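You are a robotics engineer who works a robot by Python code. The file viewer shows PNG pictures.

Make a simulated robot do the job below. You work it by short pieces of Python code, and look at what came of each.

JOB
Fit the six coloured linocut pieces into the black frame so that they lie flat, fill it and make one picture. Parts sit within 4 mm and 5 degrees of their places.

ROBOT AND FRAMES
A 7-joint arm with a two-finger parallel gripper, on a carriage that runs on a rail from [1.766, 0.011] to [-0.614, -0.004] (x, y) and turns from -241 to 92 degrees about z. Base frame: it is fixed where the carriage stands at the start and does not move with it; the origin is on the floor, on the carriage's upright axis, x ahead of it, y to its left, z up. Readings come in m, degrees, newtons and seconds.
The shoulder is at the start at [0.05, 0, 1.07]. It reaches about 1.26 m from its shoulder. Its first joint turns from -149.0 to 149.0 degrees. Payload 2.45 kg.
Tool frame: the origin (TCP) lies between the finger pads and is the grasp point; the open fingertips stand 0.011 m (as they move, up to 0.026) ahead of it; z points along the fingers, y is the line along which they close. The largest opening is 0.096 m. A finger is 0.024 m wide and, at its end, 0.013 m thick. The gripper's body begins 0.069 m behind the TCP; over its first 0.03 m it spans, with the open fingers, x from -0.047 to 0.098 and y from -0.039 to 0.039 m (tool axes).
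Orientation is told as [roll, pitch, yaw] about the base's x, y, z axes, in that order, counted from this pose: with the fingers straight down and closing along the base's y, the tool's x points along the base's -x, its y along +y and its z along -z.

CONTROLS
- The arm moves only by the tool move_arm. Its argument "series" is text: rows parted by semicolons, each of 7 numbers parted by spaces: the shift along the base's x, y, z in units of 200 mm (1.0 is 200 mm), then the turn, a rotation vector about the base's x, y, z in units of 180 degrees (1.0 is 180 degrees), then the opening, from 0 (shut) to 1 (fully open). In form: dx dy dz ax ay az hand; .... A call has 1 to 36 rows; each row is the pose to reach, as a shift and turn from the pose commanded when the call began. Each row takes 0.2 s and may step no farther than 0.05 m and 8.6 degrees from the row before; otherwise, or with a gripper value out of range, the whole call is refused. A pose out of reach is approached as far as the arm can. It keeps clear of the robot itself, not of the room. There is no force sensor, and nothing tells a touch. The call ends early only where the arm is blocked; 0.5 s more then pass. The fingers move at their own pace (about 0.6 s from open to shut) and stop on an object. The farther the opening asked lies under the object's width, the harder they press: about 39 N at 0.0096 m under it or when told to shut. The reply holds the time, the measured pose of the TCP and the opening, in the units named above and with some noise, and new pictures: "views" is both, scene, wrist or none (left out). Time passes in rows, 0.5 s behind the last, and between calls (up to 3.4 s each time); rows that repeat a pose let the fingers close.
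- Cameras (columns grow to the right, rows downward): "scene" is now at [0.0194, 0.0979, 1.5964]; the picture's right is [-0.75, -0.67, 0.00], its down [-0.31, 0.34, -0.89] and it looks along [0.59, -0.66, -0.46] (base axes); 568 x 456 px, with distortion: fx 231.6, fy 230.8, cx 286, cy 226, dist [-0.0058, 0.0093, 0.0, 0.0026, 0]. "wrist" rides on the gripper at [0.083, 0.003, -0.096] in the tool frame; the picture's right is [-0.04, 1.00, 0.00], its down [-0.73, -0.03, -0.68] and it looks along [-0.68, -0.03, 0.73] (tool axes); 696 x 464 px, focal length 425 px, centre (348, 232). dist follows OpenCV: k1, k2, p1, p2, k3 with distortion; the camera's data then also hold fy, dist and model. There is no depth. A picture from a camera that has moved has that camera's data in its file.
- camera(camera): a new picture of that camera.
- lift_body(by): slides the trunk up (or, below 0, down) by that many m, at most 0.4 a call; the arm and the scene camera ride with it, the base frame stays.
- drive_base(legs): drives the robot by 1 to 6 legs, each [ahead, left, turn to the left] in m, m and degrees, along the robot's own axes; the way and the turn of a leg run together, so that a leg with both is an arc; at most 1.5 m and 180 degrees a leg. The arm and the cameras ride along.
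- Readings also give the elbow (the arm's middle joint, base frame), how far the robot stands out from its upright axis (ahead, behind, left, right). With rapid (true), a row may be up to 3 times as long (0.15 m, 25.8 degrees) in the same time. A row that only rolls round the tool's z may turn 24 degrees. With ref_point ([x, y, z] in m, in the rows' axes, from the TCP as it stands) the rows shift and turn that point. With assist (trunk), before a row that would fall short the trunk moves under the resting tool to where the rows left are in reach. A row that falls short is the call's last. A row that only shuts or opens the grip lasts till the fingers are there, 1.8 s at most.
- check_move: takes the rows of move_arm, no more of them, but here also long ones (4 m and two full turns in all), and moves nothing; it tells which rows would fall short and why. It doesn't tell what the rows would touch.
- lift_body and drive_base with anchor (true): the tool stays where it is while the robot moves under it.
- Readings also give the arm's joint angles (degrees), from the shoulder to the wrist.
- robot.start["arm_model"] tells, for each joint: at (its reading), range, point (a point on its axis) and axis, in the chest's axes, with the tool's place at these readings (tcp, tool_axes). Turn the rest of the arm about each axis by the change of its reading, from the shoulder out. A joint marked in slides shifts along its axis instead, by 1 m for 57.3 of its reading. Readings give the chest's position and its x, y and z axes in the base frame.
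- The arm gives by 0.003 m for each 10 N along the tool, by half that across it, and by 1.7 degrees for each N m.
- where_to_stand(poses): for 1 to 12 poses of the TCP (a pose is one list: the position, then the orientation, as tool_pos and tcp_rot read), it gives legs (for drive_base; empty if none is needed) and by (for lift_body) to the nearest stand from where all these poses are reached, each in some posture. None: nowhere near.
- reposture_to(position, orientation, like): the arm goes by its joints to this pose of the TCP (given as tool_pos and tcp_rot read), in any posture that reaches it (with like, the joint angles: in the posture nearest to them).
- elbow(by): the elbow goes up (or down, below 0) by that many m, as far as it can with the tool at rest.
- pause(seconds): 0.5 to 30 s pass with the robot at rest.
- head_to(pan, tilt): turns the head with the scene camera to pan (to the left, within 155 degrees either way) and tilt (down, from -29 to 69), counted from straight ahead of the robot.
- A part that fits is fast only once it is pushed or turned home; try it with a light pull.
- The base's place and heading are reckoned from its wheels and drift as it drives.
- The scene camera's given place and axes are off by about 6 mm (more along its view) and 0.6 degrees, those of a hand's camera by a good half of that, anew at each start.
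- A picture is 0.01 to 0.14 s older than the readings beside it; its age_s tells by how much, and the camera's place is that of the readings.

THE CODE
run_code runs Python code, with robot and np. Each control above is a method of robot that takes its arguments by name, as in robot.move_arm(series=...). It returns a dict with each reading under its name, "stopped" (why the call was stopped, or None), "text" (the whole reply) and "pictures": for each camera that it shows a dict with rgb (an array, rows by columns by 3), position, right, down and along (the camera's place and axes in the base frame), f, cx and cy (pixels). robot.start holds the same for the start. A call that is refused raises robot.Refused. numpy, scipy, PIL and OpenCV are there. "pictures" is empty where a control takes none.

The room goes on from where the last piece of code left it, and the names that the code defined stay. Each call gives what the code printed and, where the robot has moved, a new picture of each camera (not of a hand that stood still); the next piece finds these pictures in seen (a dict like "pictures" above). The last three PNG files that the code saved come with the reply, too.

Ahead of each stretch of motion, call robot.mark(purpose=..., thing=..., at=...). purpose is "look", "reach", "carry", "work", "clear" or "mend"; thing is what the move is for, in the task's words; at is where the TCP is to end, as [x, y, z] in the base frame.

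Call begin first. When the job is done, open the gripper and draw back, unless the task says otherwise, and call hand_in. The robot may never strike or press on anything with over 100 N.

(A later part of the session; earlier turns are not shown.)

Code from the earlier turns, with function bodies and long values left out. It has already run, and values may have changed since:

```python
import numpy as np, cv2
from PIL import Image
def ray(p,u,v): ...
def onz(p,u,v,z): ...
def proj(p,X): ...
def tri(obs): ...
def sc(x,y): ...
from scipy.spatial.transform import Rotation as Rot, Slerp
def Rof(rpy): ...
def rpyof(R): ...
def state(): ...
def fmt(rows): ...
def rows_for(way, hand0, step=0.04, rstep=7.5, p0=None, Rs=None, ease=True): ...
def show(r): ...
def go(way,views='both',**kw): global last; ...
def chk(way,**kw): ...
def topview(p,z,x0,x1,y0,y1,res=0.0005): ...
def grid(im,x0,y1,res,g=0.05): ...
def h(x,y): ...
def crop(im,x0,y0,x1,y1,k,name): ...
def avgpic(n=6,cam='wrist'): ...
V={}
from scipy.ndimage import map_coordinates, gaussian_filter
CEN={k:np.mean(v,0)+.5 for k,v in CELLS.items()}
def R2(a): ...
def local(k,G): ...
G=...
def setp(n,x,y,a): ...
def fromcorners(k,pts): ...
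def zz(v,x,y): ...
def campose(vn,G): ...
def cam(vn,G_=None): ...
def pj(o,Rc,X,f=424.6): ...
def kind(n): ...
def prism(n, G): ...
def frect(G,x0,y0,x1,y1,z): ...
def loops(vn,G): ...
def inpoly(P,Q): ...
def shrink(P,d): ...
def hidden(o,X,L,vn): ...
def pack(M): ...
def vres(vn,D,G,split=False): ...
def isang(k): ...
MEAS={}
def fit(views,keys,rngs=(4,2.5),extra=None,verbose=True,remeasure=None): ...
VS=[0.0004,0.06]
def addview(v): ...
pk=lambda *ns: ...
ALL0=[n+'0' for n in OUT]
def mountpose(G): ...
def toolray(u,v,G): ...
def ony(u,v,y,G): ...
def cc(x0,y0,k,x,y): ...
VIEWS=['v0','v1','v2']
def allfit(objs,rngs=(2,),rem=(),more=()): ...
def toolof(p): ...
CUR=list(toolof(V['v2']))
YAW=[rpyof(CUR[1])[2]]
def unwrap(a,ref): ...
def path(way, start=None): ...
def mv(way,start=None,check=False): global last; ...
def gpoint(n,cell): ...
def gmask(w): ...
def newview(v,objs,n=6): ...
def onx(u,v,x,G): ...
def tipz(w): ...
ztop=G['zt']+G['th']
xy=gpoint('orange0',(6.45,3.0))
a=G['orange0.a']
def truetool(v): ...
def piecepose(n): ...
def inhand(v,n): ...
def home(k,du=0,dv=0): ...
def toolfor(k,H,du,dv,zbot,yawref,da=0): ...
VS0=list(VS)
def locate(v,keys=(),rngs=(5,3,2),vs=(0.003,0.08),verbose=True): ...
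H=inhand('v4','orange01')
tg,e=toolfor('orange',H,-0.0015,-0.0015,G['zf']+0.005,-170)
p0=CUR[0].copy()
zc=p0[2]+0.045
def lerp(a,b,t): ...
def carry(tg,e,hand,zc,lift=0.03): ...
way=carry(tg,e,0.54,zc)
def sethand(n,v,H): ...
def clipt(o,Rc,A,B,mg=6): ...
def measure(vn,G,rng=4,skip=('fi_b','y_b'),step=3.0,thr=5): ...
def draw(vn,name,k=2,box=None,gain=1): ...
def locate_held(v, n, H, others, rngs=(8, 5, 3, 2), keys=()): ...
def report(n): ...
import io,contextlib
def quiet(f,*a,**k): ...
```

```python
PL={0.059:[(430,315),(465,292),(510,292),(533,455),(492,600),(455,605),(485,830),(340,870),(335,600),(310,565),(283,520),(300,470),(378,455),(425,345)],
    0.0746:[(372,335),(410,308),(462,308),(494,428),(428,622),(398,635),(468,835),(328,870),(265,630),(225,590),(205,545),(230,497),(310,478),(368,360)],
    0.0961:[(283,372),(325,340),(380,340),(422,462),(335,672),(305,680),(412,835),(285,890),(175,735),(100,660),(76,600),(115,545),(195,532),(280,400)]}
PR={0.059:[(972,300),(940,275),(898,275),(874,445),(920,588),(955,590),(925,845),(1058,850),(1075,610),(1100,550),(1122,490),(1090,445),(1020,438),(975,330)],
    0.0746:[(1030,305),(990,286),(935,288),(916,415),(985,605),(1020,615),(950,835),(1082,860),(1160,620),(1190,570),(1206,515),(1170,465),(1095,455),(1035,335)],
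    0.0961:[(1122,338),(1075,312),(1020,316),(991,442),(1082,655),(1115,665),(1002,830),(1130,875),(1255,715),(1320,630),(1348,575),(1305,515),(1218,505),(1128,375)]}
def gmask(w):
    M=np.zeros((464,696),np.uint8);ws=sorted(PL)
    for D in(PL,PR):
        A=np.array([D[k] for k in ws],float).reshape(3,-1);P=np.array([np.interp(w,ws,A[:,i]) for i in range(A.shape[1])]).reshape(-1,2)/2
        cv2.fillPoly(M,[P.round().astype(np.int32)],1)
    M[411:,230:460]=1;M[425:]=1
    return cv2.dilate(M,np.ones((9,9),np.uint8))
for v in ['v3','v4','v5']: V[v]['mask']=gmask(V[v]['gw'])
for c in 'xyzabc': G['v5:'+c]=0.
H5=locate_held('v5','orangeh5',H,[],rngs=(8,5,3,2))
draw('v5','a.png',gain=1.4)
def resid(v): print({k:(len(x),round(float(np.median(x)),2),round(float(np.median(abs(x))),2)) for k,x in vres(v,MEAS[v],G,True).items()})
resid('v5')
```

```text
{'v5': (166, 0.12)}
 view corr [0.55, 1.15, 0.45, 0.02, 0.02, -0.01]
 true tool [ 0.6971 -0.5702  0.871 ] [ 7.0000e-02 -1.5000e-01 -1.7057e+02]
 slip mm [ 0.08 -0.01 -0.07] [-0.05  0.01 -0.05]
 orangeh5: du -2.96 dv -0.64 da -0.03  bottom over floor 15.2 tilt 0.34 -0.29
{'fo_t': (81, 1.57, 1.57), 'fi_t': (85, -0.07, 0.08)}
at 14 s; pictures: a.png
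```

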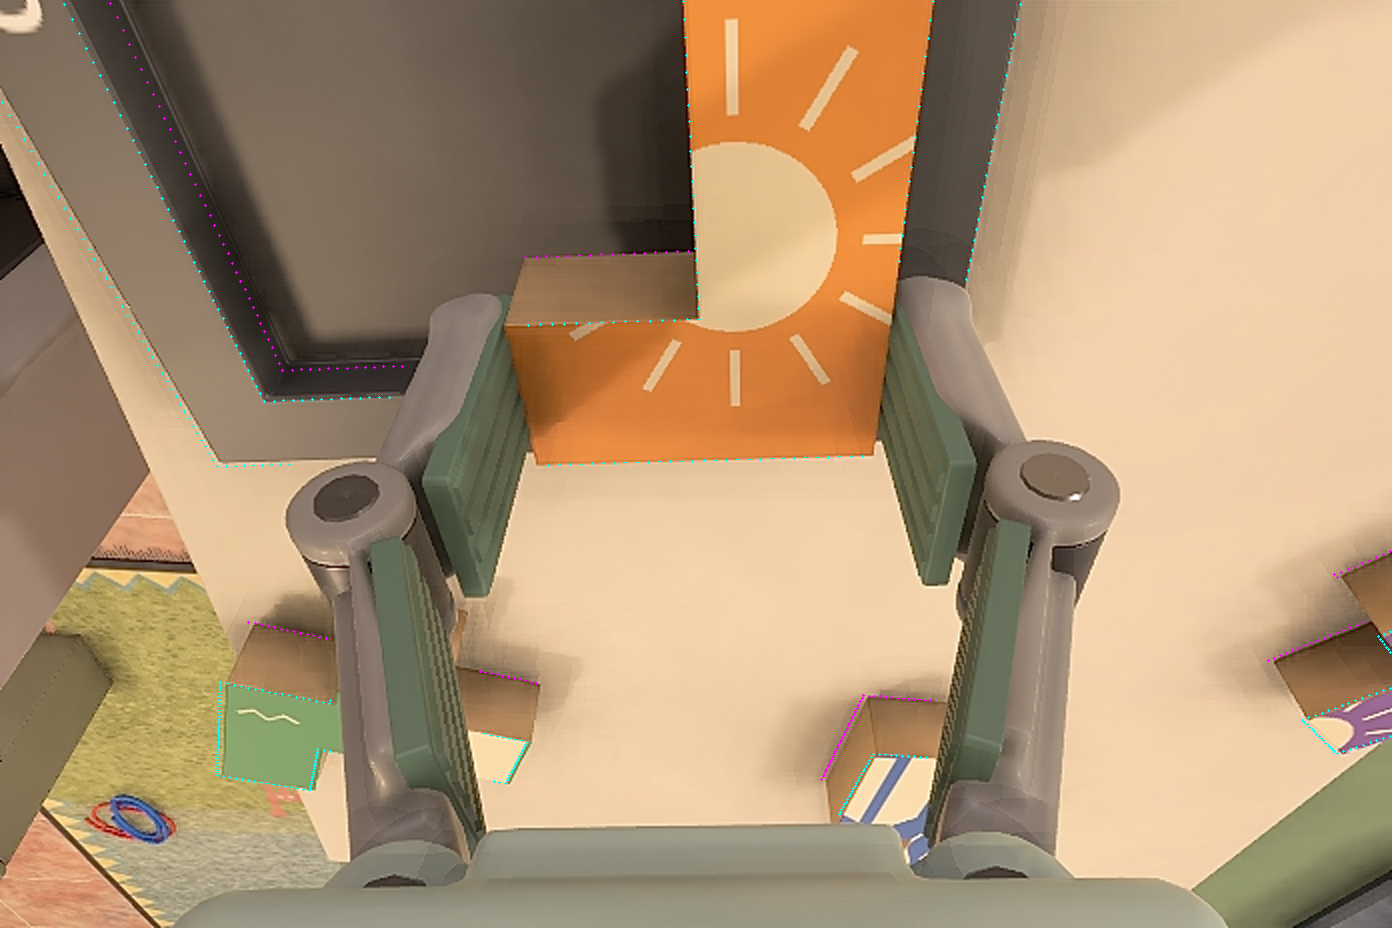

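```python
VS0[:]=[0.0007,0.07];VS[:]=VS0
VIEWS[:]=['v0','v1','v2','v3','v4','v5']
V['v5']['only']=['f','y','green0','blue0','purple0']
G['w']=0.017
allfit(ALL0+['orange01'],rngs=(4,3,2),rem=VIEWS)
for v in VIEWS: print(v,[round(float(G[v+':'+c]*(1e3 if c in 'xyz' else 1)),2) for c in 'xyzabc']);resid(v)
G['zfl']=G['zf']-0.012
sethand('orangeh5','v5',H5)
draw('v5','a.png',gain=1.6,k=8,box=(90,120,250,250))
im=(np.clip(V['v5']['rgbf']/255,0,1)**(1/1.8)*255);crop(im,90,120,250,250,8,'b.png')
```

```text
c 30.1(0.1); g 0.4(0.0); zt 811.2(0.9); th 21.0(0.1); fx 775.2(0.6); fy -528.2(0.5); fa 189.69(0.17); iw 211.1(0.5); ih 121.5(0.3); w 17.1(0.1); zf 830.6(0.9); ys 29.8(0.2); zy 830.4(1.0); mx 0.4(0.4); my -1.1(0.6); mz -0.2(0.6); ma -0.10(0.05); mb -0.44(0.11); mc 0.05(0.12); dx 0.1(1.2); dy -0.8(1.3); da 0.14(0.08); blue0.x 492.7(0.8); blue0.y -676.4(1.0); blue0.a -0.71(0.28); teal0.x 1046.8(0.7); teal0.y -670.9(0.8); teal0.a 17.02(0.23); purple0.x 612.8(0.7); purple0.y -802.8(0.8); purple0.a 52.73(0.34); orange0.x 902.6(0.6); orange0.y -736.2(0.5); orange0.a -4.32(0.18); green0.x 530.3(0.9); green0.y -485.8(0.9); green0.a -104.74(0.23); red0.x 1048.6(0.8); red0.y -787.6(0.8); red0.a 52.70(0.20); orange01.x 902.2(0.6); orange01.y -736.2(0.5); orange01.a -4.29(0.21)
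{'v0': (642, 0.2), 'v1': (760, 0.17), 'v2': (581, 0.16), 'v3': (475, 0.14), 'v4': (433, 0.15), 'v5': (389, 0.26)}
v0 [-0.04, 0.25, -0.49, 0.05, -0.0, -0.02]
{'fo_t': (225, -0.01, 0.12), 'fo_b': (119, -0.28, 0.34), 'fi_t': (185, 0.21, 0.21), 'y_t': (26, -0.04, 0.19), 'teal0_b': (19, 0.11, 0.12), 'teal0_t': (46, -0.01, 0.1), 'purple0_b': (16, 0.04, 0.42), 'purple0_t': (6, 0.46, 0.46)}
v1 [0.05, -0.27, 0.73, 0.03, -0.01, 0.02]
{'fo_t': (81, -0.32, 0.37), 'fo_b': (55, -0.17, 0.2), 'fi_t': (70, 0.04, 0.15), 'y_t': (18, 0.09, 0.12), 'blue0_b': (42, 0.44, 0.47), 'blue0_t': (98, -0.06, 0.18), 'teal0_b': (10, -0.12, 0.12), 'teal0_t': (21, -0.02, 0.12), 'purple0_b': (35, 0.11, 0.14), 'purple0_t': (73, 0.01, 0.1), 'orange0_b': (19, -0.04, 0.13), 'orange0_t': (41, 0.02, 0.12), 'green0_b': (51, 0.08, 0.18), 'green0_t': (102, 0.03, 0.08), 'red0_b': (13, -0.14, 0.18), 'red0_t': (31, 0.08, 0.3)}
v2 [-0.44, 0.09, -0.4, -0.03, 0.04, 0.03]
{'fo_t': (77, -0.15, 0.2), 'fo_b': (22, -0.3, 0.3), 'fi_t': (69, 0.2, 0.2), 'y_t': (49, -0.01, 0.13), 'teal0_b': (31, 0.04, 0.28), 'teal0_t': (73, -0.06, 0.14), 'orange0_b': (21, 0.19, 0.19), 'orange0_t': (112, -0.01, 0.14), 'red0_b': (37, -0.03, 0.19), 'red0_t': (90, -0.08, 0.12)}
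v3 [0.14, -0.49, -0.26, 0.0, -0.01, -0.02]
{'orange0_b': (25, 0.16, 0.28), 'orange0_t': (193, -0.04, 0.13), 'red0_b': (47, 0.1, 0.17), 'red0_t': (159, 0.01, 0.09), 'teal0_b': (9, -0.14, 0.14), 'teal0_t': (42, -0.01, 0.16)}
v4 [0.45, 0.75, 0.46, 0.0, -0.01, 0.05]
{'orange01_b': (29, 0.2, 0.22), 'orange01_t': (170, -0.03, 0.15), 'red0_b': (39, 0.03, 0.28), 'red0_t': (109, -0.02, 0.12), 'teal0_b': (16, -0.09, 0.23), 'teal0_t': (70, -0.01, 0.14)}
v5 [0.05, 0.02, 0.19, 0.06, 0.03, -0.07]
{'fo_t': (112, 0.38, 0.38), 'fi_t': (85, -0.36, 0.36), 'green0_b': (24, -0.03, 0.27), 'green0_t': (72, 0.01, 0.14), 'blue0_b': (27, 0.16, 0.17), 'blue0_t': (19, 0.01, 0.07), 'purple0_b': (24, 0.0, 0.07), 'purple0_t': (26, 0.08, 0.11)}
at 14 s; pictures: a.png, b.png
```

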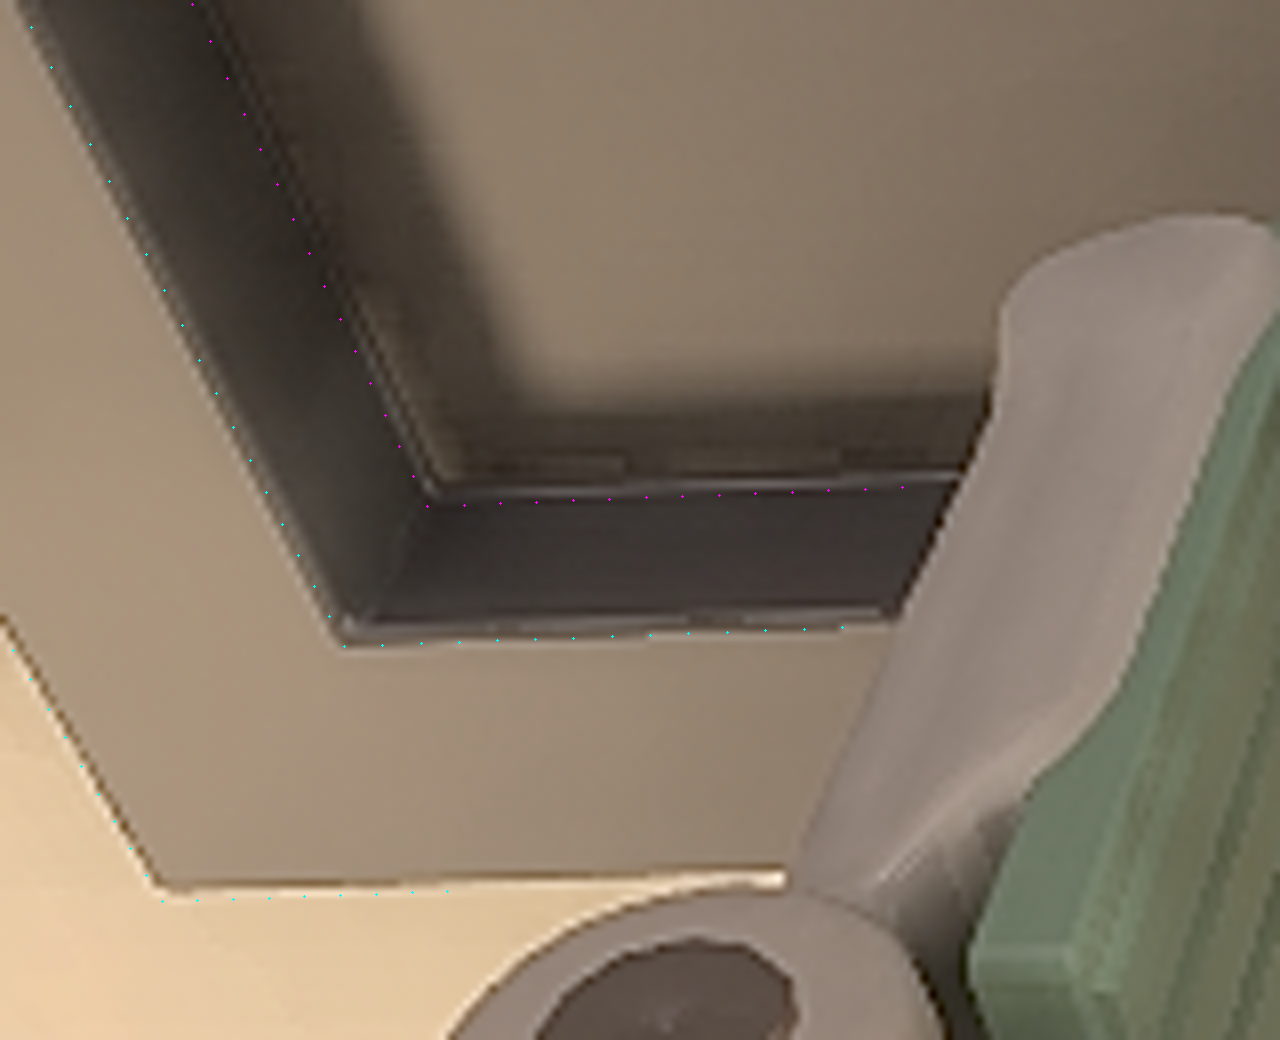

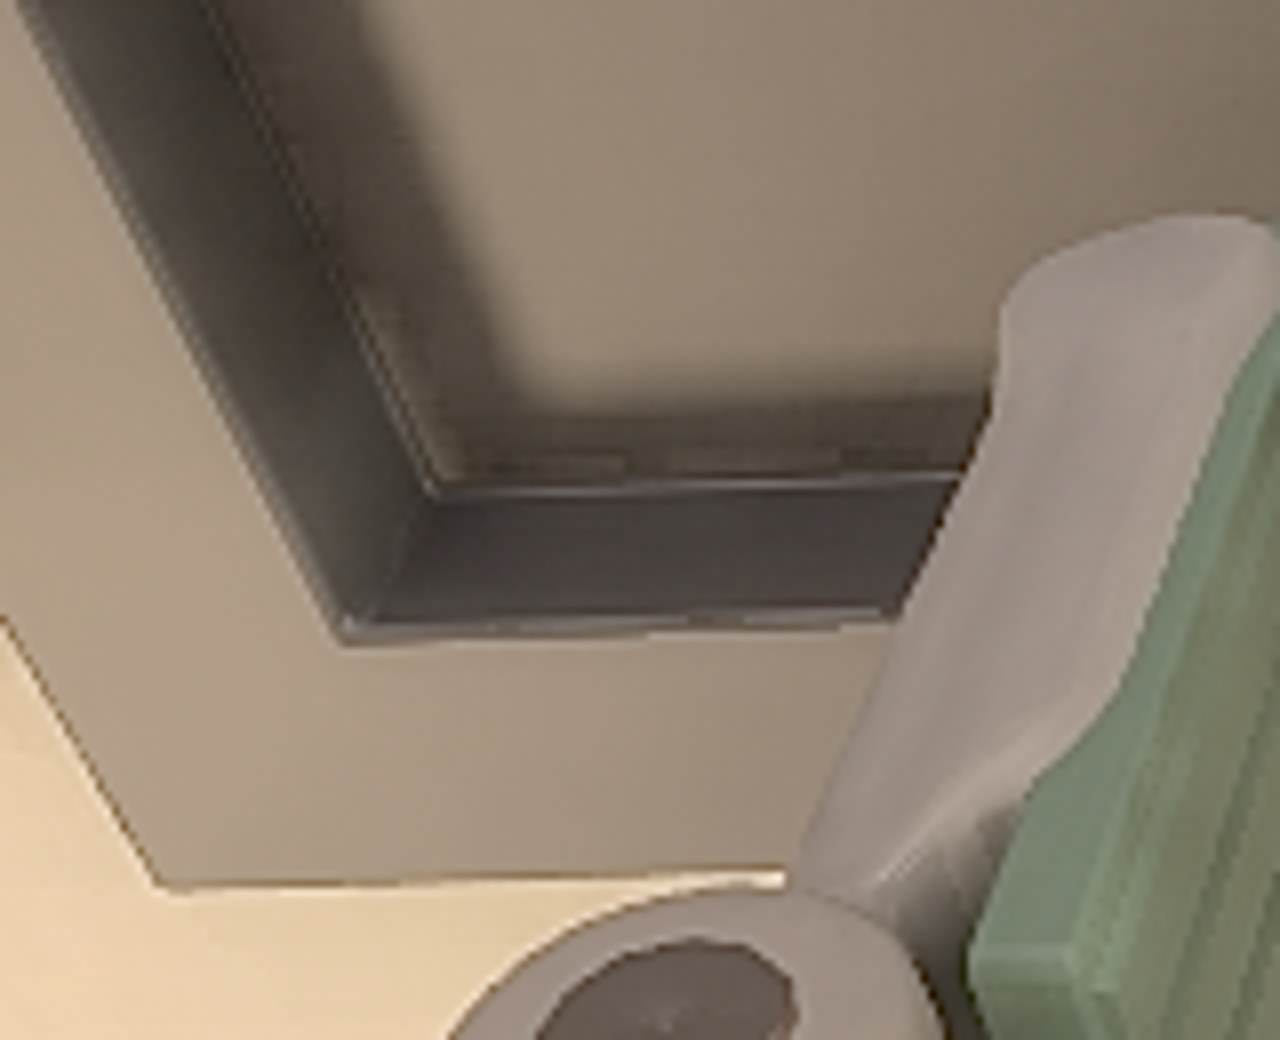

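```python
im=(np.clip(V['v5']['rgbf']/255,0,1)**(1/1.3)*255);crop(im,245,110,365,180,10,'a.png')
crop((np.clip(V['v4']['rgbf']/255,0,1)**(1/1.3)*255),225,275,385,400,8,'b.png')
H=inhand('v4','orange01')
H5=locate_held('v5','orangeh5',H,['green0','blue0','purple0'],rngs=(3,2))
H5=locate_held('v5','orangeh5',H,[],rngs=(3,2));resid('v5')
```

```text
{'v5': (388, 0.25)}
 view corr [0.05, 0.01, 0.19, 0.06, 0.03, -0.07]
 true tool [ 0.6966 -0.5712  0.8707] [ 3.0000e-02 -1.5000e-01 -1.7063e+02]
 slip mm [ 0.12 -0.01 -0.1 ] [-0.02 -0.   -0.06]
 orangeh5: du -2.69 dv -0.70 da -0.26  bottom over floor 16.9 tilt 0.21 -0.27

{'v5': (197, 0.38)}
 view corr [0.18, 0.03, 0.15, 0.07, 0.07, -0.02]
 true tool [ 0.6967 -0.5713  0.8707] [ 2.0000e-02 -1.9000e-01 -1.7058e+02]
 slip mm [ 0.12 -0.01 -0.1 ] [-0.02 -0.   -0.06]
 orangeh5: du -2.75 dv -0.67 da -0.21  bottom over floor 16.9 tilt 0.19 -0.31
{'fo_t': (112, 0.38, 0.38), 'fi_t': (85, -0.39, 0.39)}
at 14 s; pictures: a.png, b.png
```

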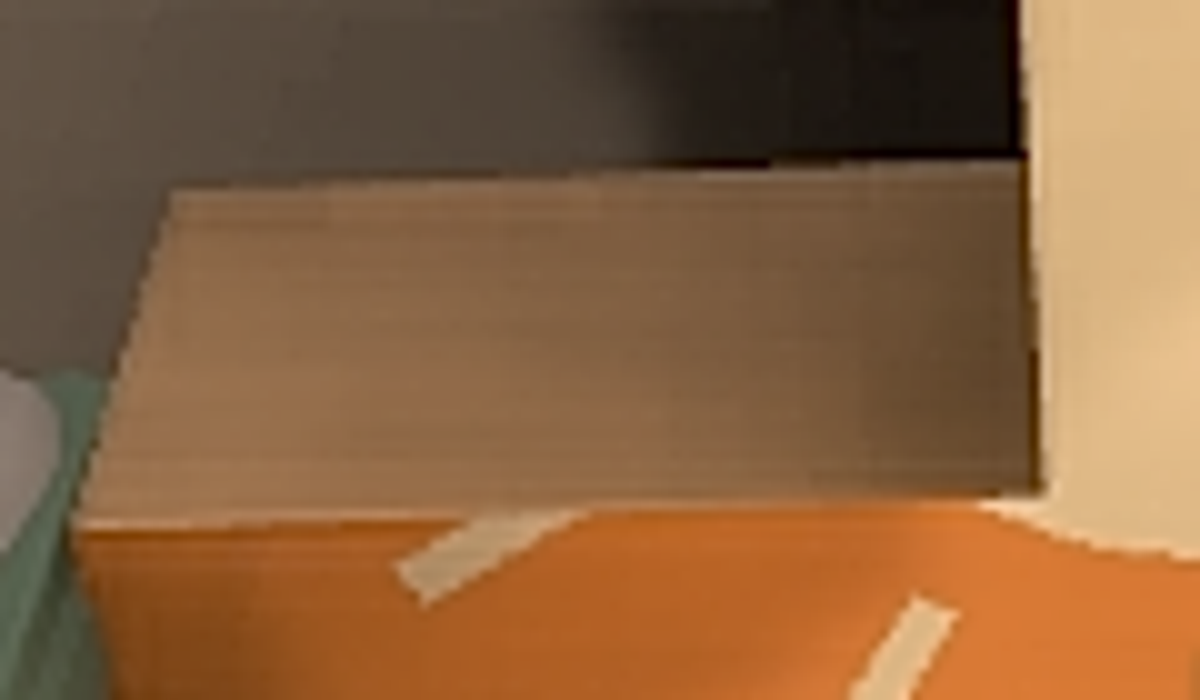

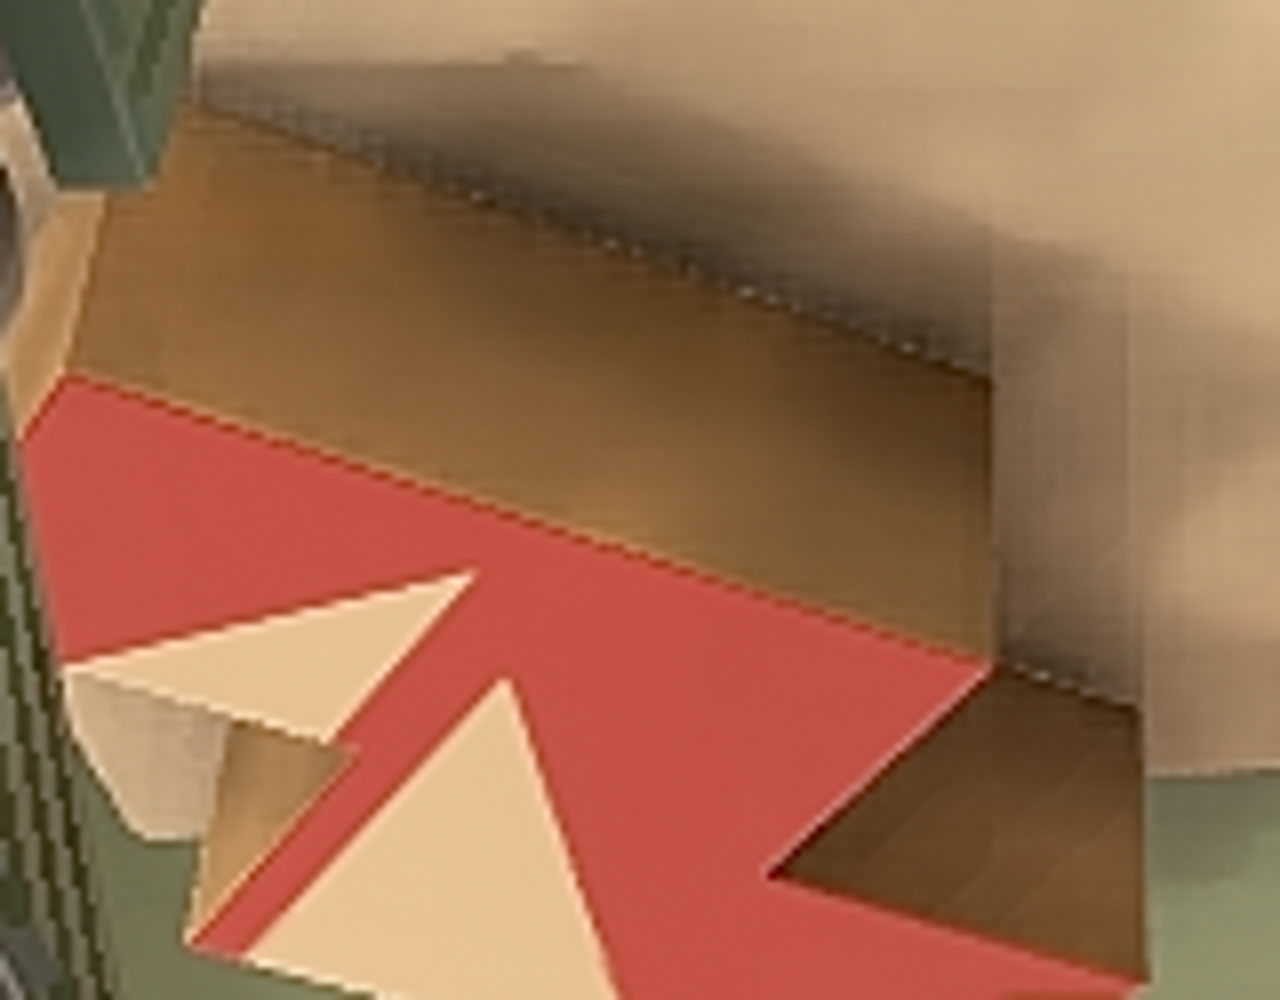

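```python
H=H5
a1,e=toolfor('orange',H,-0.0018,-0.0012,G['zf']+0.001,-170)
a2,e=toolfor('orange',H,-0.0015,-0.0012,G['zfl']+0.005,-170)
a3,e=toolfor('orange',H,0.0005,0.0005,G['zfl']+0.0012,-170)
robot.mark(purpose='carry',thing='orange linocut piece',at=list(a3))
r=mv([(a1,e,0.54,0.005),(a2,e,0.54,0.005),(a3,e,0.54,0.003)])
newview('v6',['orangeh6','green0','blue0','purple0']);addview('v6')
H6=locate_held('v6','orangeh6',H,['green0','blue0','purple0']);resid('v6')
draw('v6','a.png',gain=1.4)
```

```text
rows 5 t 15.6 stopped None width 0.0589 joints [71.5, 90.2, 4.2, 4.2, 0.4, -90.4, 98.1]
 at [ 0.6929 -0.573   0.8552] [-1.5000e-01  3.2000e-01 -1.7027e+02] err mm [-0.7  0.1  0.3] read [0.6918, -0.5722, 0.856] [-0.2, 0.4, -170.2]
now [ 0.6929 -0.573   0.8552] [-1.5000e-01  3.2000e-01 -1.7027e+02]

{'v6': (377, 0.32)}
 view corr [0.02, 0.67, 0.47, 0.13, -0.08, 0.0]
 true tool [ 0.693  -0.5721  0.8555] [  -0.27    0.42 -170.27]
 slip mm [ 0.12 -0.01 -0.13] [ 0.02 -0.11  0.01]
 orangeh6: du 0.71 dv -0.64 da 0.09  bottom over floor 2.0 tilt -0.12 0.18
{'fo_t': (129, 0.43, 0.43), 'fi_t': (87, -0.38, 0.38), 'green0_b': (25, 0.02, 0.64), 'green0_t': (80, 0.15, 0.18), 'blue0_b': (23, 0.03, 0.22), 'blue0_t': (7, 1.34, 1.34), 'purple0_b': (13, 0.08, 0.08), 'purple0_t': (13, -0.49, 0.52)}
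at 16 s; pictures: scene, wrist, a.png
```

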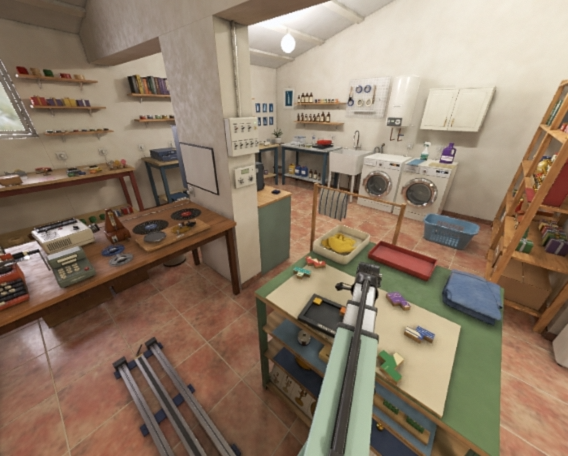

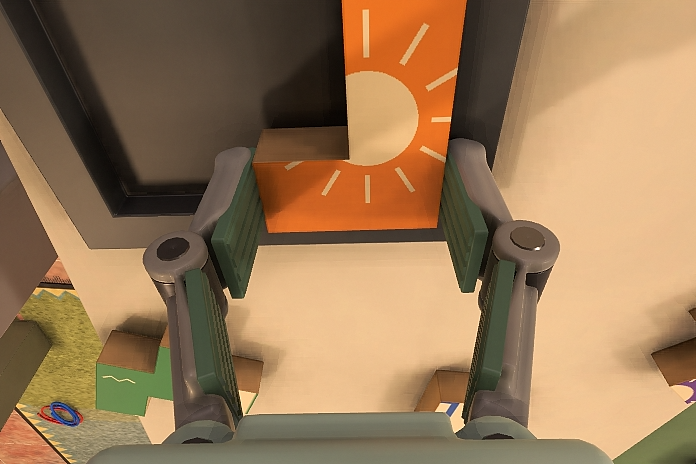

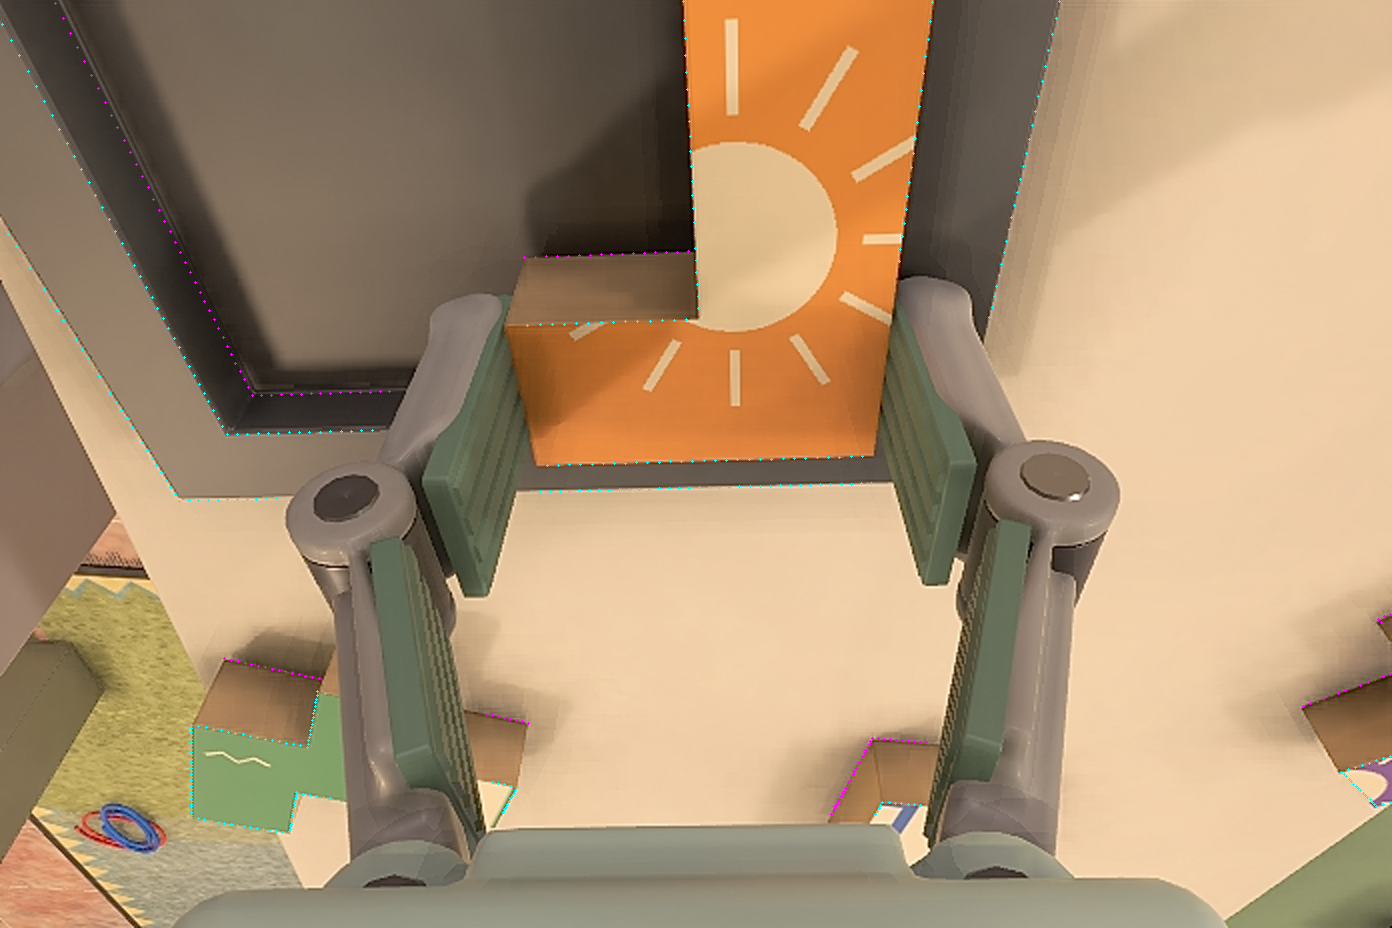

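```python
H=H6
a3,e=toolfor('orange',H,0.0006,0.0007,G['zfl']+0.0008,-170)
print((a3-CUR[0])*1e3,e-rpyof(CUR[1]))
r=mv([(a3,e,0.54,0.003)])
newview('v7',['orangeh7','green0','blue0','purple0']);addview('v7')
H7=locate_held('v7','orangeh7',H,['green0','blue0','purple0']);resid('v7')
H7=locate_held('v7','orangeh7',H,[],rngs=(3,2));resid('v7')
draw('v7','a.png',gain=1.4)
```

```text
[ 0.37734408 -1.22869667 -1.16650583] [ 0.12261737 -0.17672151 -0.09343147]
rows 1 t 16.2 stopped None width 0.0589 joints [71.3, 90.1, 4.2, 4.2, 0.0, -90.1, 98.4]
 at [ 0.6934 -0.5739  0.8551] [ 7.0000e-02 -5.0000e-02 -1.7026e+02] err mm [ 0.  -0.6  0.7] read [0.6911, -0.573, 0.8546] [0.1, 0.0, -170.2]
now [ 0.6934 -0.5739  0.8551] [ 7.0000e-02 -5.0000e-02 -1.7026e+02]

{'v7': (377, 0.34)}
 view corr [-0.22, 0.67, -0.42, 0.06, -0.05, -0.08]
 true tool [ 0.6933 -0.573   0.8546] [ 1.0000e-02  1.0000e-02 -1.7034e+02]
 slip mm [ 0.03 -0.   -0.02] [ 0.02 -0.04  0.  ]
 orangeh7: du 0.69 dv 0.37 da 0.02  bottom over floor 1.0 tilt 0.15 -0.27
{'fo_t': (126, 0.4, 0.42), 'fi_t': (86, -0.41, 0.41), 'green0_b': (24, -0.09, 0.42), 'green0_t': (80, 0.07, 0.16), 'blue0_b': (25, 0.07, 0.16), 'blue0_t': (8, 1.09, 1.09), 'purple0_b': (14, -0.0, 0.09), 'purple0_t': (14, -0.31, 0.37)}

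{'v7': (212, 0.3)}
 view corr [-0.0, 0.8, -0.52, 0.03, 0.06, -0.03]
 true tool [ 0.6933 -0.573   0.8546] [ 3.0000e-02 -1.1000e-01 -1.7028e+02]
 slip mm [ 0.03 -0.   -0.02] [ 0.02 -0.04  0.  ]
 orangeh7: du 0.67 dv 0.37 da 0.08  bottom over floor 1.0 tilt 0.16 -0.39
{'fo_t': (126, 0.21, 0.24), 'fi_t': (86, -0.47, 0.47)}
at 16 s; pictures: scene, wrist, a.png
```

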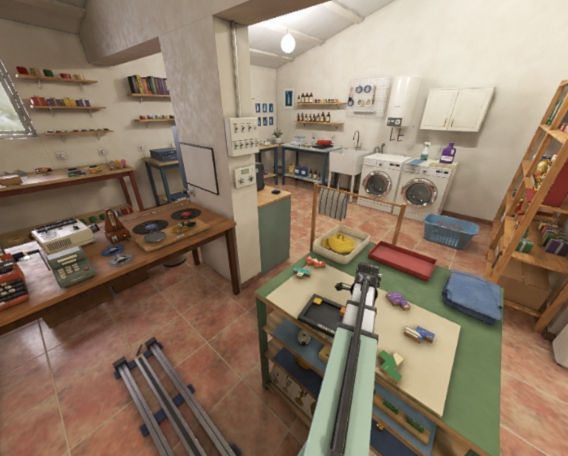

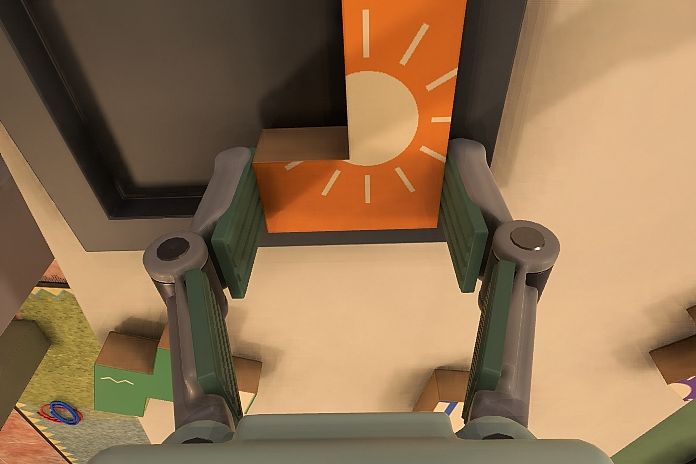

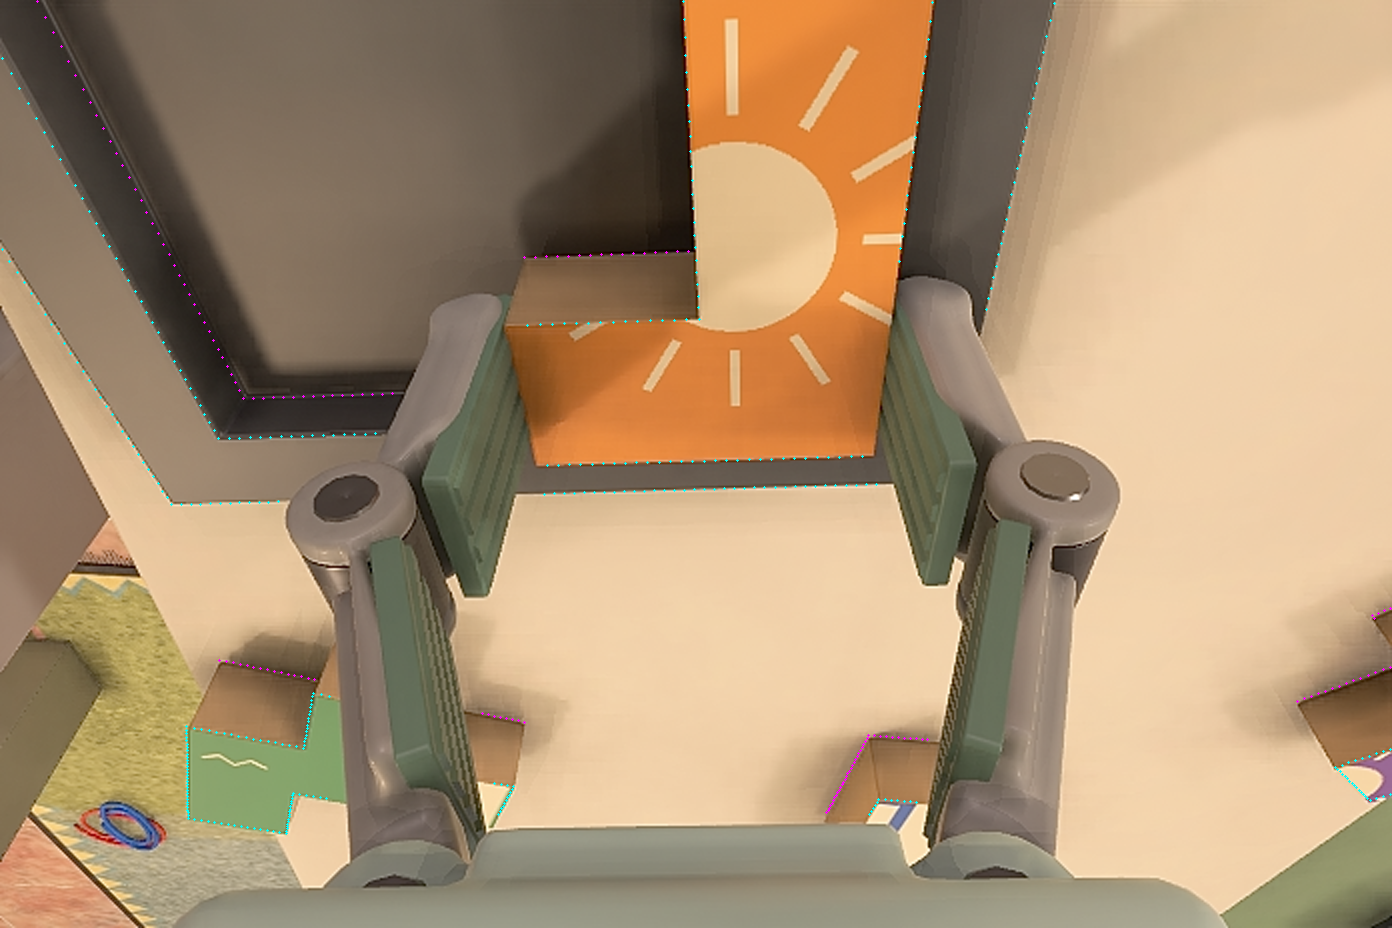

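```python
setp('orangef',G['orangeh7.x'],G['orangeh7.y'],G['orangeh7.a'])
def release(hand=0.74,up=0.028):
    p0=CUR[0].copy();e0=rpyof(CUR[1]);e0[2]=YAW[0]
    return [(p0,e0,hand,0.01),(p0+[0,0,0.006],e0,hand,0.01),(p0+[0,0,up],e0,hand,0.025)]
def reach(n,cell,yaw,depth=0.0075,hand=0.78,zc=0.895,frm=None):
    ztop=G['zt']+G['th'];tg=np.array([*gpoint(n,cell),ztop+0.0225-depth]);p0,y0=frm or (CUR[0].copy(),YAW[0])
    a=lerp(p0,tg,0.12);a[2]=zc;b=lerp(p0,tg,0.92);b[2]=zc-0.005
    return tg,[(a,lerp(y0,yaw,0.1),hand,0.04),(b,lerp(y0,yaw,0.92),hand,0.045),(tg+[0,0,0.022],yaw,hand,0.025),(tg+[0,0,0.006],yaw,hand,0.016),(tg,yaw,hand,0.006)]
w1=release()
robot.mark(purpose='clear',thing='orange linocut piece',at=list(w1[-1][0]))
r=mv(w1)
newview('v8',['orangef','green0','blue0','purple0']);addview('v8')
locate('v8',pk('orangef'));report('orangef');resid('v8')
draw('v8','a.png',gain=1.4)
```

```text
rows 3 t 17.8 stopped None width 0.0702 joints [71.5, 92.8, 4.2, 4.2, 0.0, -92.6, 98.3]
 at [ 0.6917 -0.5723  0.8824] [ 2.0000e-02  2.0000e-02 -1.7023e+02] err mm [-1.6  0.8 -0.3] read [0.6908, -0.5733, 0.8817] [0.1, 0.0, -170.2]
now [ 0.6917 -0.5723  0.8824] [ 2.0000e-02  2.0000e-02 -1.7023e+02]
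orangef.x 713.9(0.1); orangef.y -577.2(0.1); orangef.a -170.39(0.11)
{'v8': (697, 0.23)}
 view corr [-0.08, -1.14, -0.06, -0.0, -0.05, -0.06]
 true tool [ 0.6917 -0.5733  0.8822] [ 4.0000e-02  7.0000e-02 -1.7029e+02]
 orangef: du 1.04 dv 0.49 da -0.08  bottom over floor 0.0 
{'fo_t': (162, 0.26, 0.29), 'fi_t': (81, -0.71, 0.72), 'orangef_b': (25, 0.09, 0.12), 'orangef_t': (189, -0.17, 0.17), 'green0_b': (15, 0.13, 0.13), 'green0_t': (75, -0.01, 0.16), 'blue0_b': (32, 0.06, 0.15), 'blue0_t': (54, 0.0, 0.12), 'purple0_b': (28, -0.08, 0.11), 'purple0_t': (36, -0.04, 0.4)}
at 18 s; pictures: scene, wrist, a.png
```

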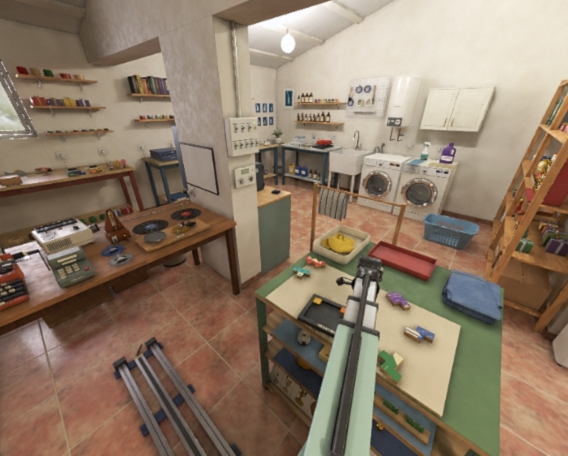

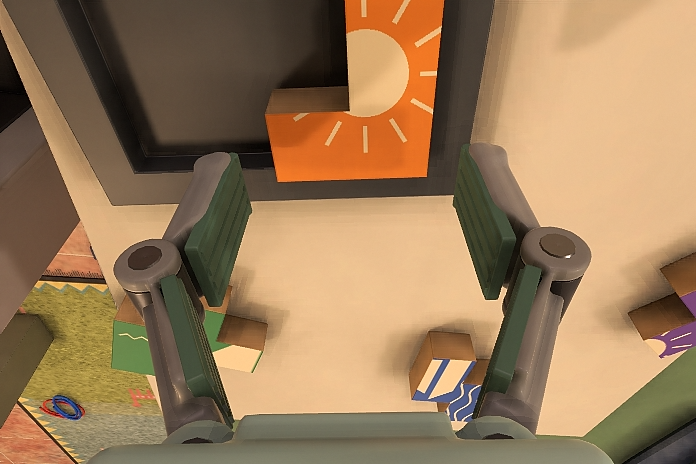

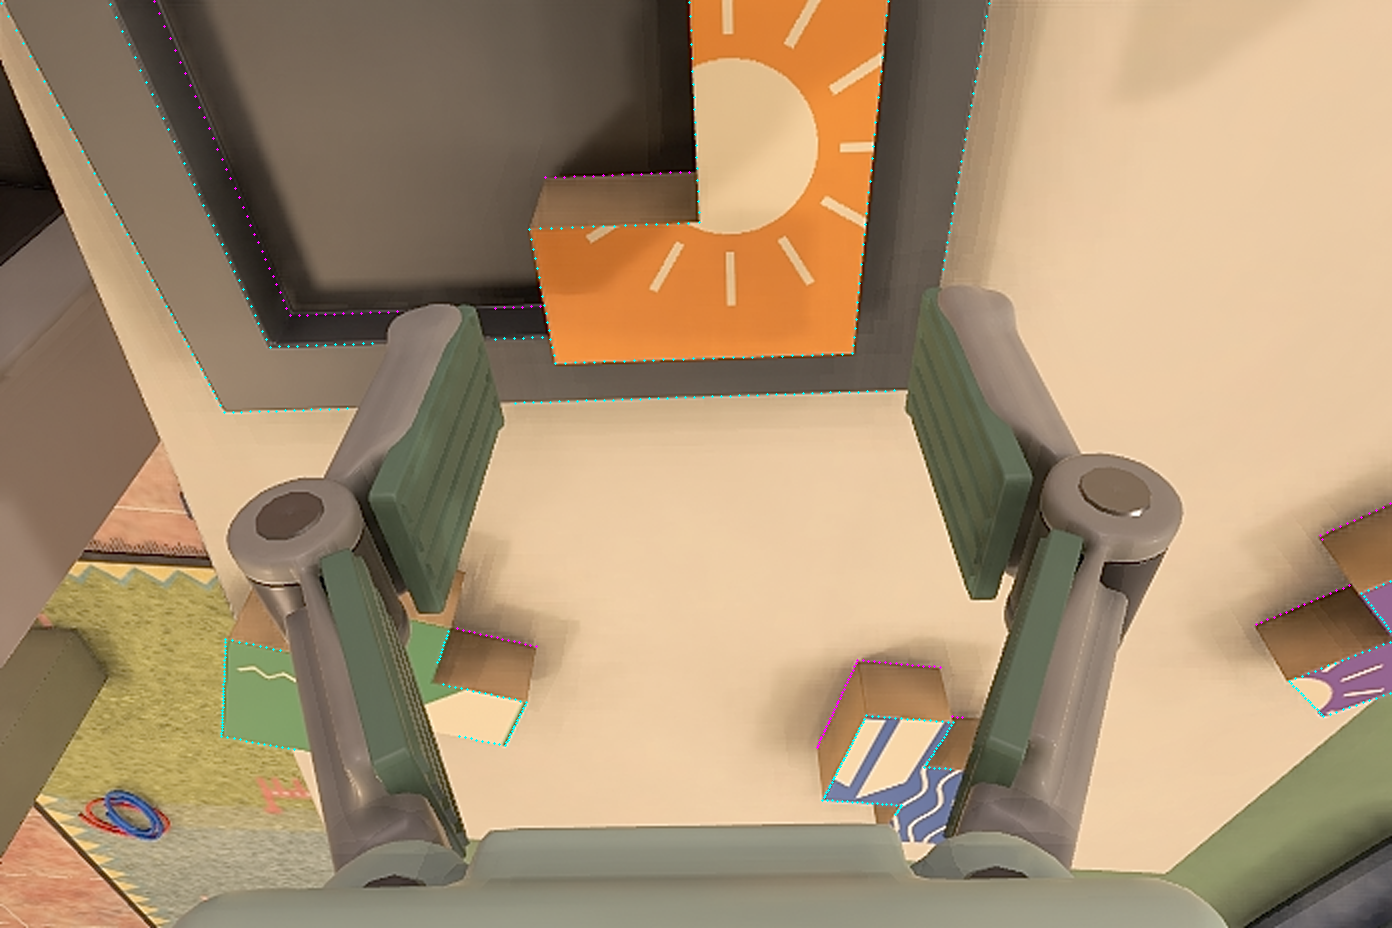

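```python
for v in ['v0','v1','v2']: V[v]['skip']=['fi_t']
VIEWS[:]=['v0','v1','v2','v3','v4','v5','v6','v7','v8']
for v in ['v5','v6','v7']: V[v]['only']=['f','y','green0','blue0','purple0']
allfit(ALL0+['orange01','orangef'],rngs=(2.5,2),rem=VIEWS,more=['zfl'])
for v in VIEWS[4:]: print(v,[round(float(G[v+':'+c]*(1e3 if c in 'xyz' else 1)),2) for c in 'xyzabc']);resid(v)
report('orangef')
CUR[:]=truetool('v8')
yaw=unwrap(G['green0.a'],-105)
tg,way=reach('green0',(1.57,3.0),yaw,zc=0.89)
way.append((tg,yaw,0.54,0.01))
mv(way,check=True);print(tg)
```

```text
c 30.0(0.1); g 0.4(0.0); zt 811.1(0.8); th 21.0(0.1); fx 775.3(0.4); fy -528.2(0.4); fa 189.55(0.16); iw 212.4(0.5); ih 122.9(0.3); w 16.7(0.1); zf 830.0(0.8); ys 29.8(0.2); zy 830.2(0.9); mx 0.0(0.3); my -1.1(0.5); mz -0.3(0.6); ma -0.03(0.04); mb -0.40(0.11); mc 0.05(0.12); dx 0.5(1.1); dy -0.9(1.3); da 0.08(0.07); blue0.x 492.5(0.7); blue0.y -676.5(0.9); blue0.a -0.73(0.24); teal0.x 1046.4(0.6); teal0.y -671.3(0.7); teal0.a 17.02(0.23); purple0.x 612.6(0.6); purple0.y -803.0(0.7); purple0.a 53.01(0.29); orange0.x 902.3(0.5); orange0.y -736.6(0.4); orange0.a -4.33(0.18); green0.x 530.4(0.7); green0.y -486.0(0.8); green0.a -104.88(0.18); red0.x 1048.1(0.7); red0.y -787.9(0.8); red0.a 52.72(0.20); orange01.x 901.9(0.5); orange01.y -736.6(0.5); orange01.a -4.28(0.21); orangef.x 714.5(0.4); orangef.y -577.0(0.4); orangef.a -170.29(0.19); zfl 819.2(0.9)
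{'v0': (456, 0.2), 'v1': (692, 0.17), 'v2': (514, 0.13), 'v3': (474, 0.13), 'v4': (430, 0.15), 'v5': (393, 0.09), 'v6': (381, 0.11), 'v7': (377, 0.1), 'v8': (702, 0.1)}
v4 [0.31, 0.71, 0.37, -0.01, -0.02, 0.04]
{'orange01_b': (29, 0.19, 0.23), 'orange01_t': (170, -0.03, 0.16), 'red0_b': (39, 0.06, 0.24), 'red0_t': (109, 0.01, 0.11), 'teal0_b': (15, 0.05, 0.22), 'teal0_t': (68, 0.02, 0.12)}
v5 [-0.07, -0.01, 0.35, 0.01, 0.02, -0.03]
{'fo_t': (115, 0.0, 0.07), 'fi_t': (85, -0.01, 0.05), 'green0_b': (24, -0.15, 0.35), 'green0_t': (73, 0.05, 0.13), 'blue0_b': (27, 0.09, 0.16), 'blue0_t': (19, -0.06, 0.12), 'purple0_b': (24, 0.03, 0.12), 'purple0_t': (26, 0.18, 0.22)}
v6 [0.17, 0.69, 0.55, 0.09, -0.05, 0.07]
{'fo_t': (131, -0.01, 0.06), 'fi_t': (89, 0.0, 0.1), 'green0_b': (25, -0.11, 0.67), 'green0_t': (80, 0.09, 0.16), 'blue0_b': (23, -0.0, 0.2), 'blue0_t': (7, 1.25, 1.25), 'purple0_b': (13, 0.07, 0.15), 'purple0_t': (13, 0.02, 0.19)}
v7 [-0.03, 0.69, -0.3, 0.01, -0.03, -0.03]
{'fo_t': (127, -0.02, 0.07), 'fi_t': (85, -0.01, 0.07), 'green0_b': (24, -0.2, 0.53), 'green0_t': (80, 0.02, 0.15), 'blue0_b': (25, 0.02, 0.17), 'blue0_t': (8, 0.89, 0.89), 'purple0_b': (14, -0.03, 0.13), 'purple0_t': (14, 0.19, 0.24)}
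v8 [0.12, -1.1, 0.01, -0.07, -0.01, -0.02]
{'fo_t': (162, 0.0, 0.08), 'fi_t': (79, -0.0, 0.05), 'orangef_b': (25, 0.2, 0.2), 'orangef_t': (189, -0.02, 0.14), 'green0_b': (15, -0.02, 0.11), 'green0_t': (76, 0.01, 0.09), 'blue0_b': (32, 0.04, 0.14), 'blue0_t': (55, -0.02, 0.09), 'purple0_b': (29, -0.01, 0.09), 'purple0_t': (40, 0.05, 0.3)}
 orangef: du 0.53 dv 0.51 da 0.16  bottom over floor 0.0 
12 every row is in reach
[ 0.54280493 -0.49765935  0.84717359]
at 18 s; pictures: scene, wrist
```

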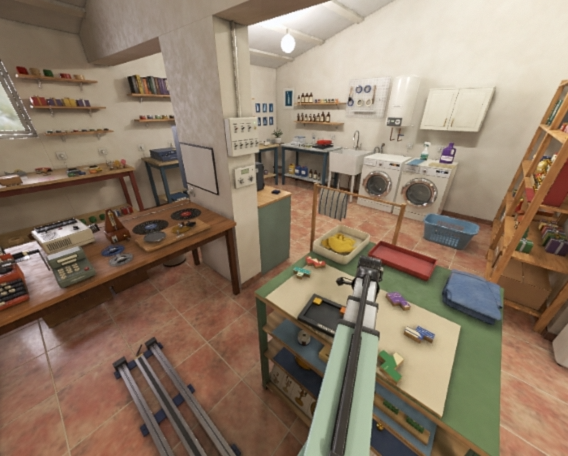

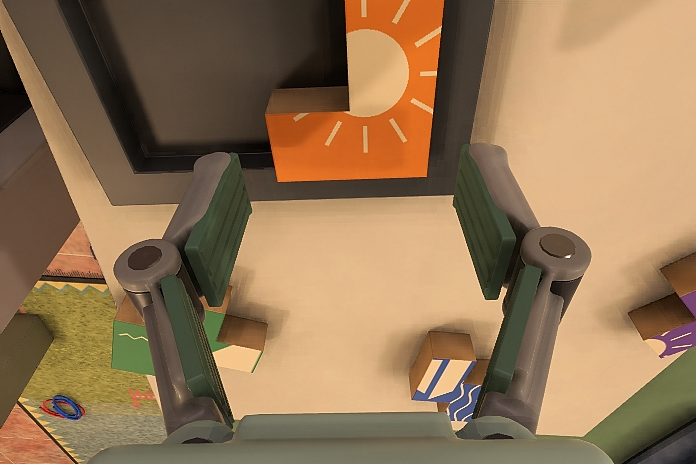

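```python
robot.mark(purpose='reach',thing='green linocut piece',at=list(tg))
r=mv(way)
setp('green01',G['green0.x'],G['green0.y'],G['green0.a'])
newview('v9',['green01','blue0','purple0','orangef']);addview('v9')
V['v9']['only']=['f','blue0','purple0','orangef'];locate('v9',rngs=(8,5,3,2));V['v9']['only']=None
locate('v9',pk('green01'),rngs=(8,5,3,2));resid('v9')
H=inhand('v9','green01');print(H[0].round(4),rpyof(H[1]).round(2))
draw('v9','a.png',gain=1.2)
```

```text
rows 12 t 21.5 stopped None width 0.0593 joints [84.9, 89.3, 1.2, 1.2, -0.1, -89.3, 19.5]
 at [ 0.5438 -0.4979  0.8479] [-2.4000e-01 -1.0000e-02 -1.0491e+02] err mm [ 1.  -0.3  0.8] read [0.5426, -0.4987, 0.8479] [-0.1, 0.0, -104.8]
now [ 0.5438 -0.4979  0.8479] [-2.4000e-01 -1.0000e-02 -1.0491e+02]

{'v9': (175, 0.17)}
 view corr [1.95, -2.36, -1.81, 0.01, -0.01, -0.02]
 true tool [ 0.5457 -0.5002  0.8461] [  -0.23    0.   -104.94]
green01.x 529.3(0.2); green01.y -485.3(0.3); green01.a -104.81(0.08)
{'v9': (490, 0.18)}
 view corr [0.95, -0.11, -0.49, 0.04, 0.01, 0.01]
 true tool [ 0.5447 -0.498   0.8474] [-2.5000e-01  3.0000e-02 -1.0491e+02]
{'fo_t': (26, 1.88, 1.9), 'fo_b': (70, -0.04, 0.16), 'green01_b': (97, 0.06, 0.18), 'green01_t': (221, 0.02, 0.16), 'blue0_b': (48, -0.09, 0.18), 'blue0_t': (28, 0.23, 0.24)}
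[ 0.0082 -0.0181  0.0153] [-0.25 -0.03 -0.1 ]
at 22 s; pictures: scene, wrist, a.png
```

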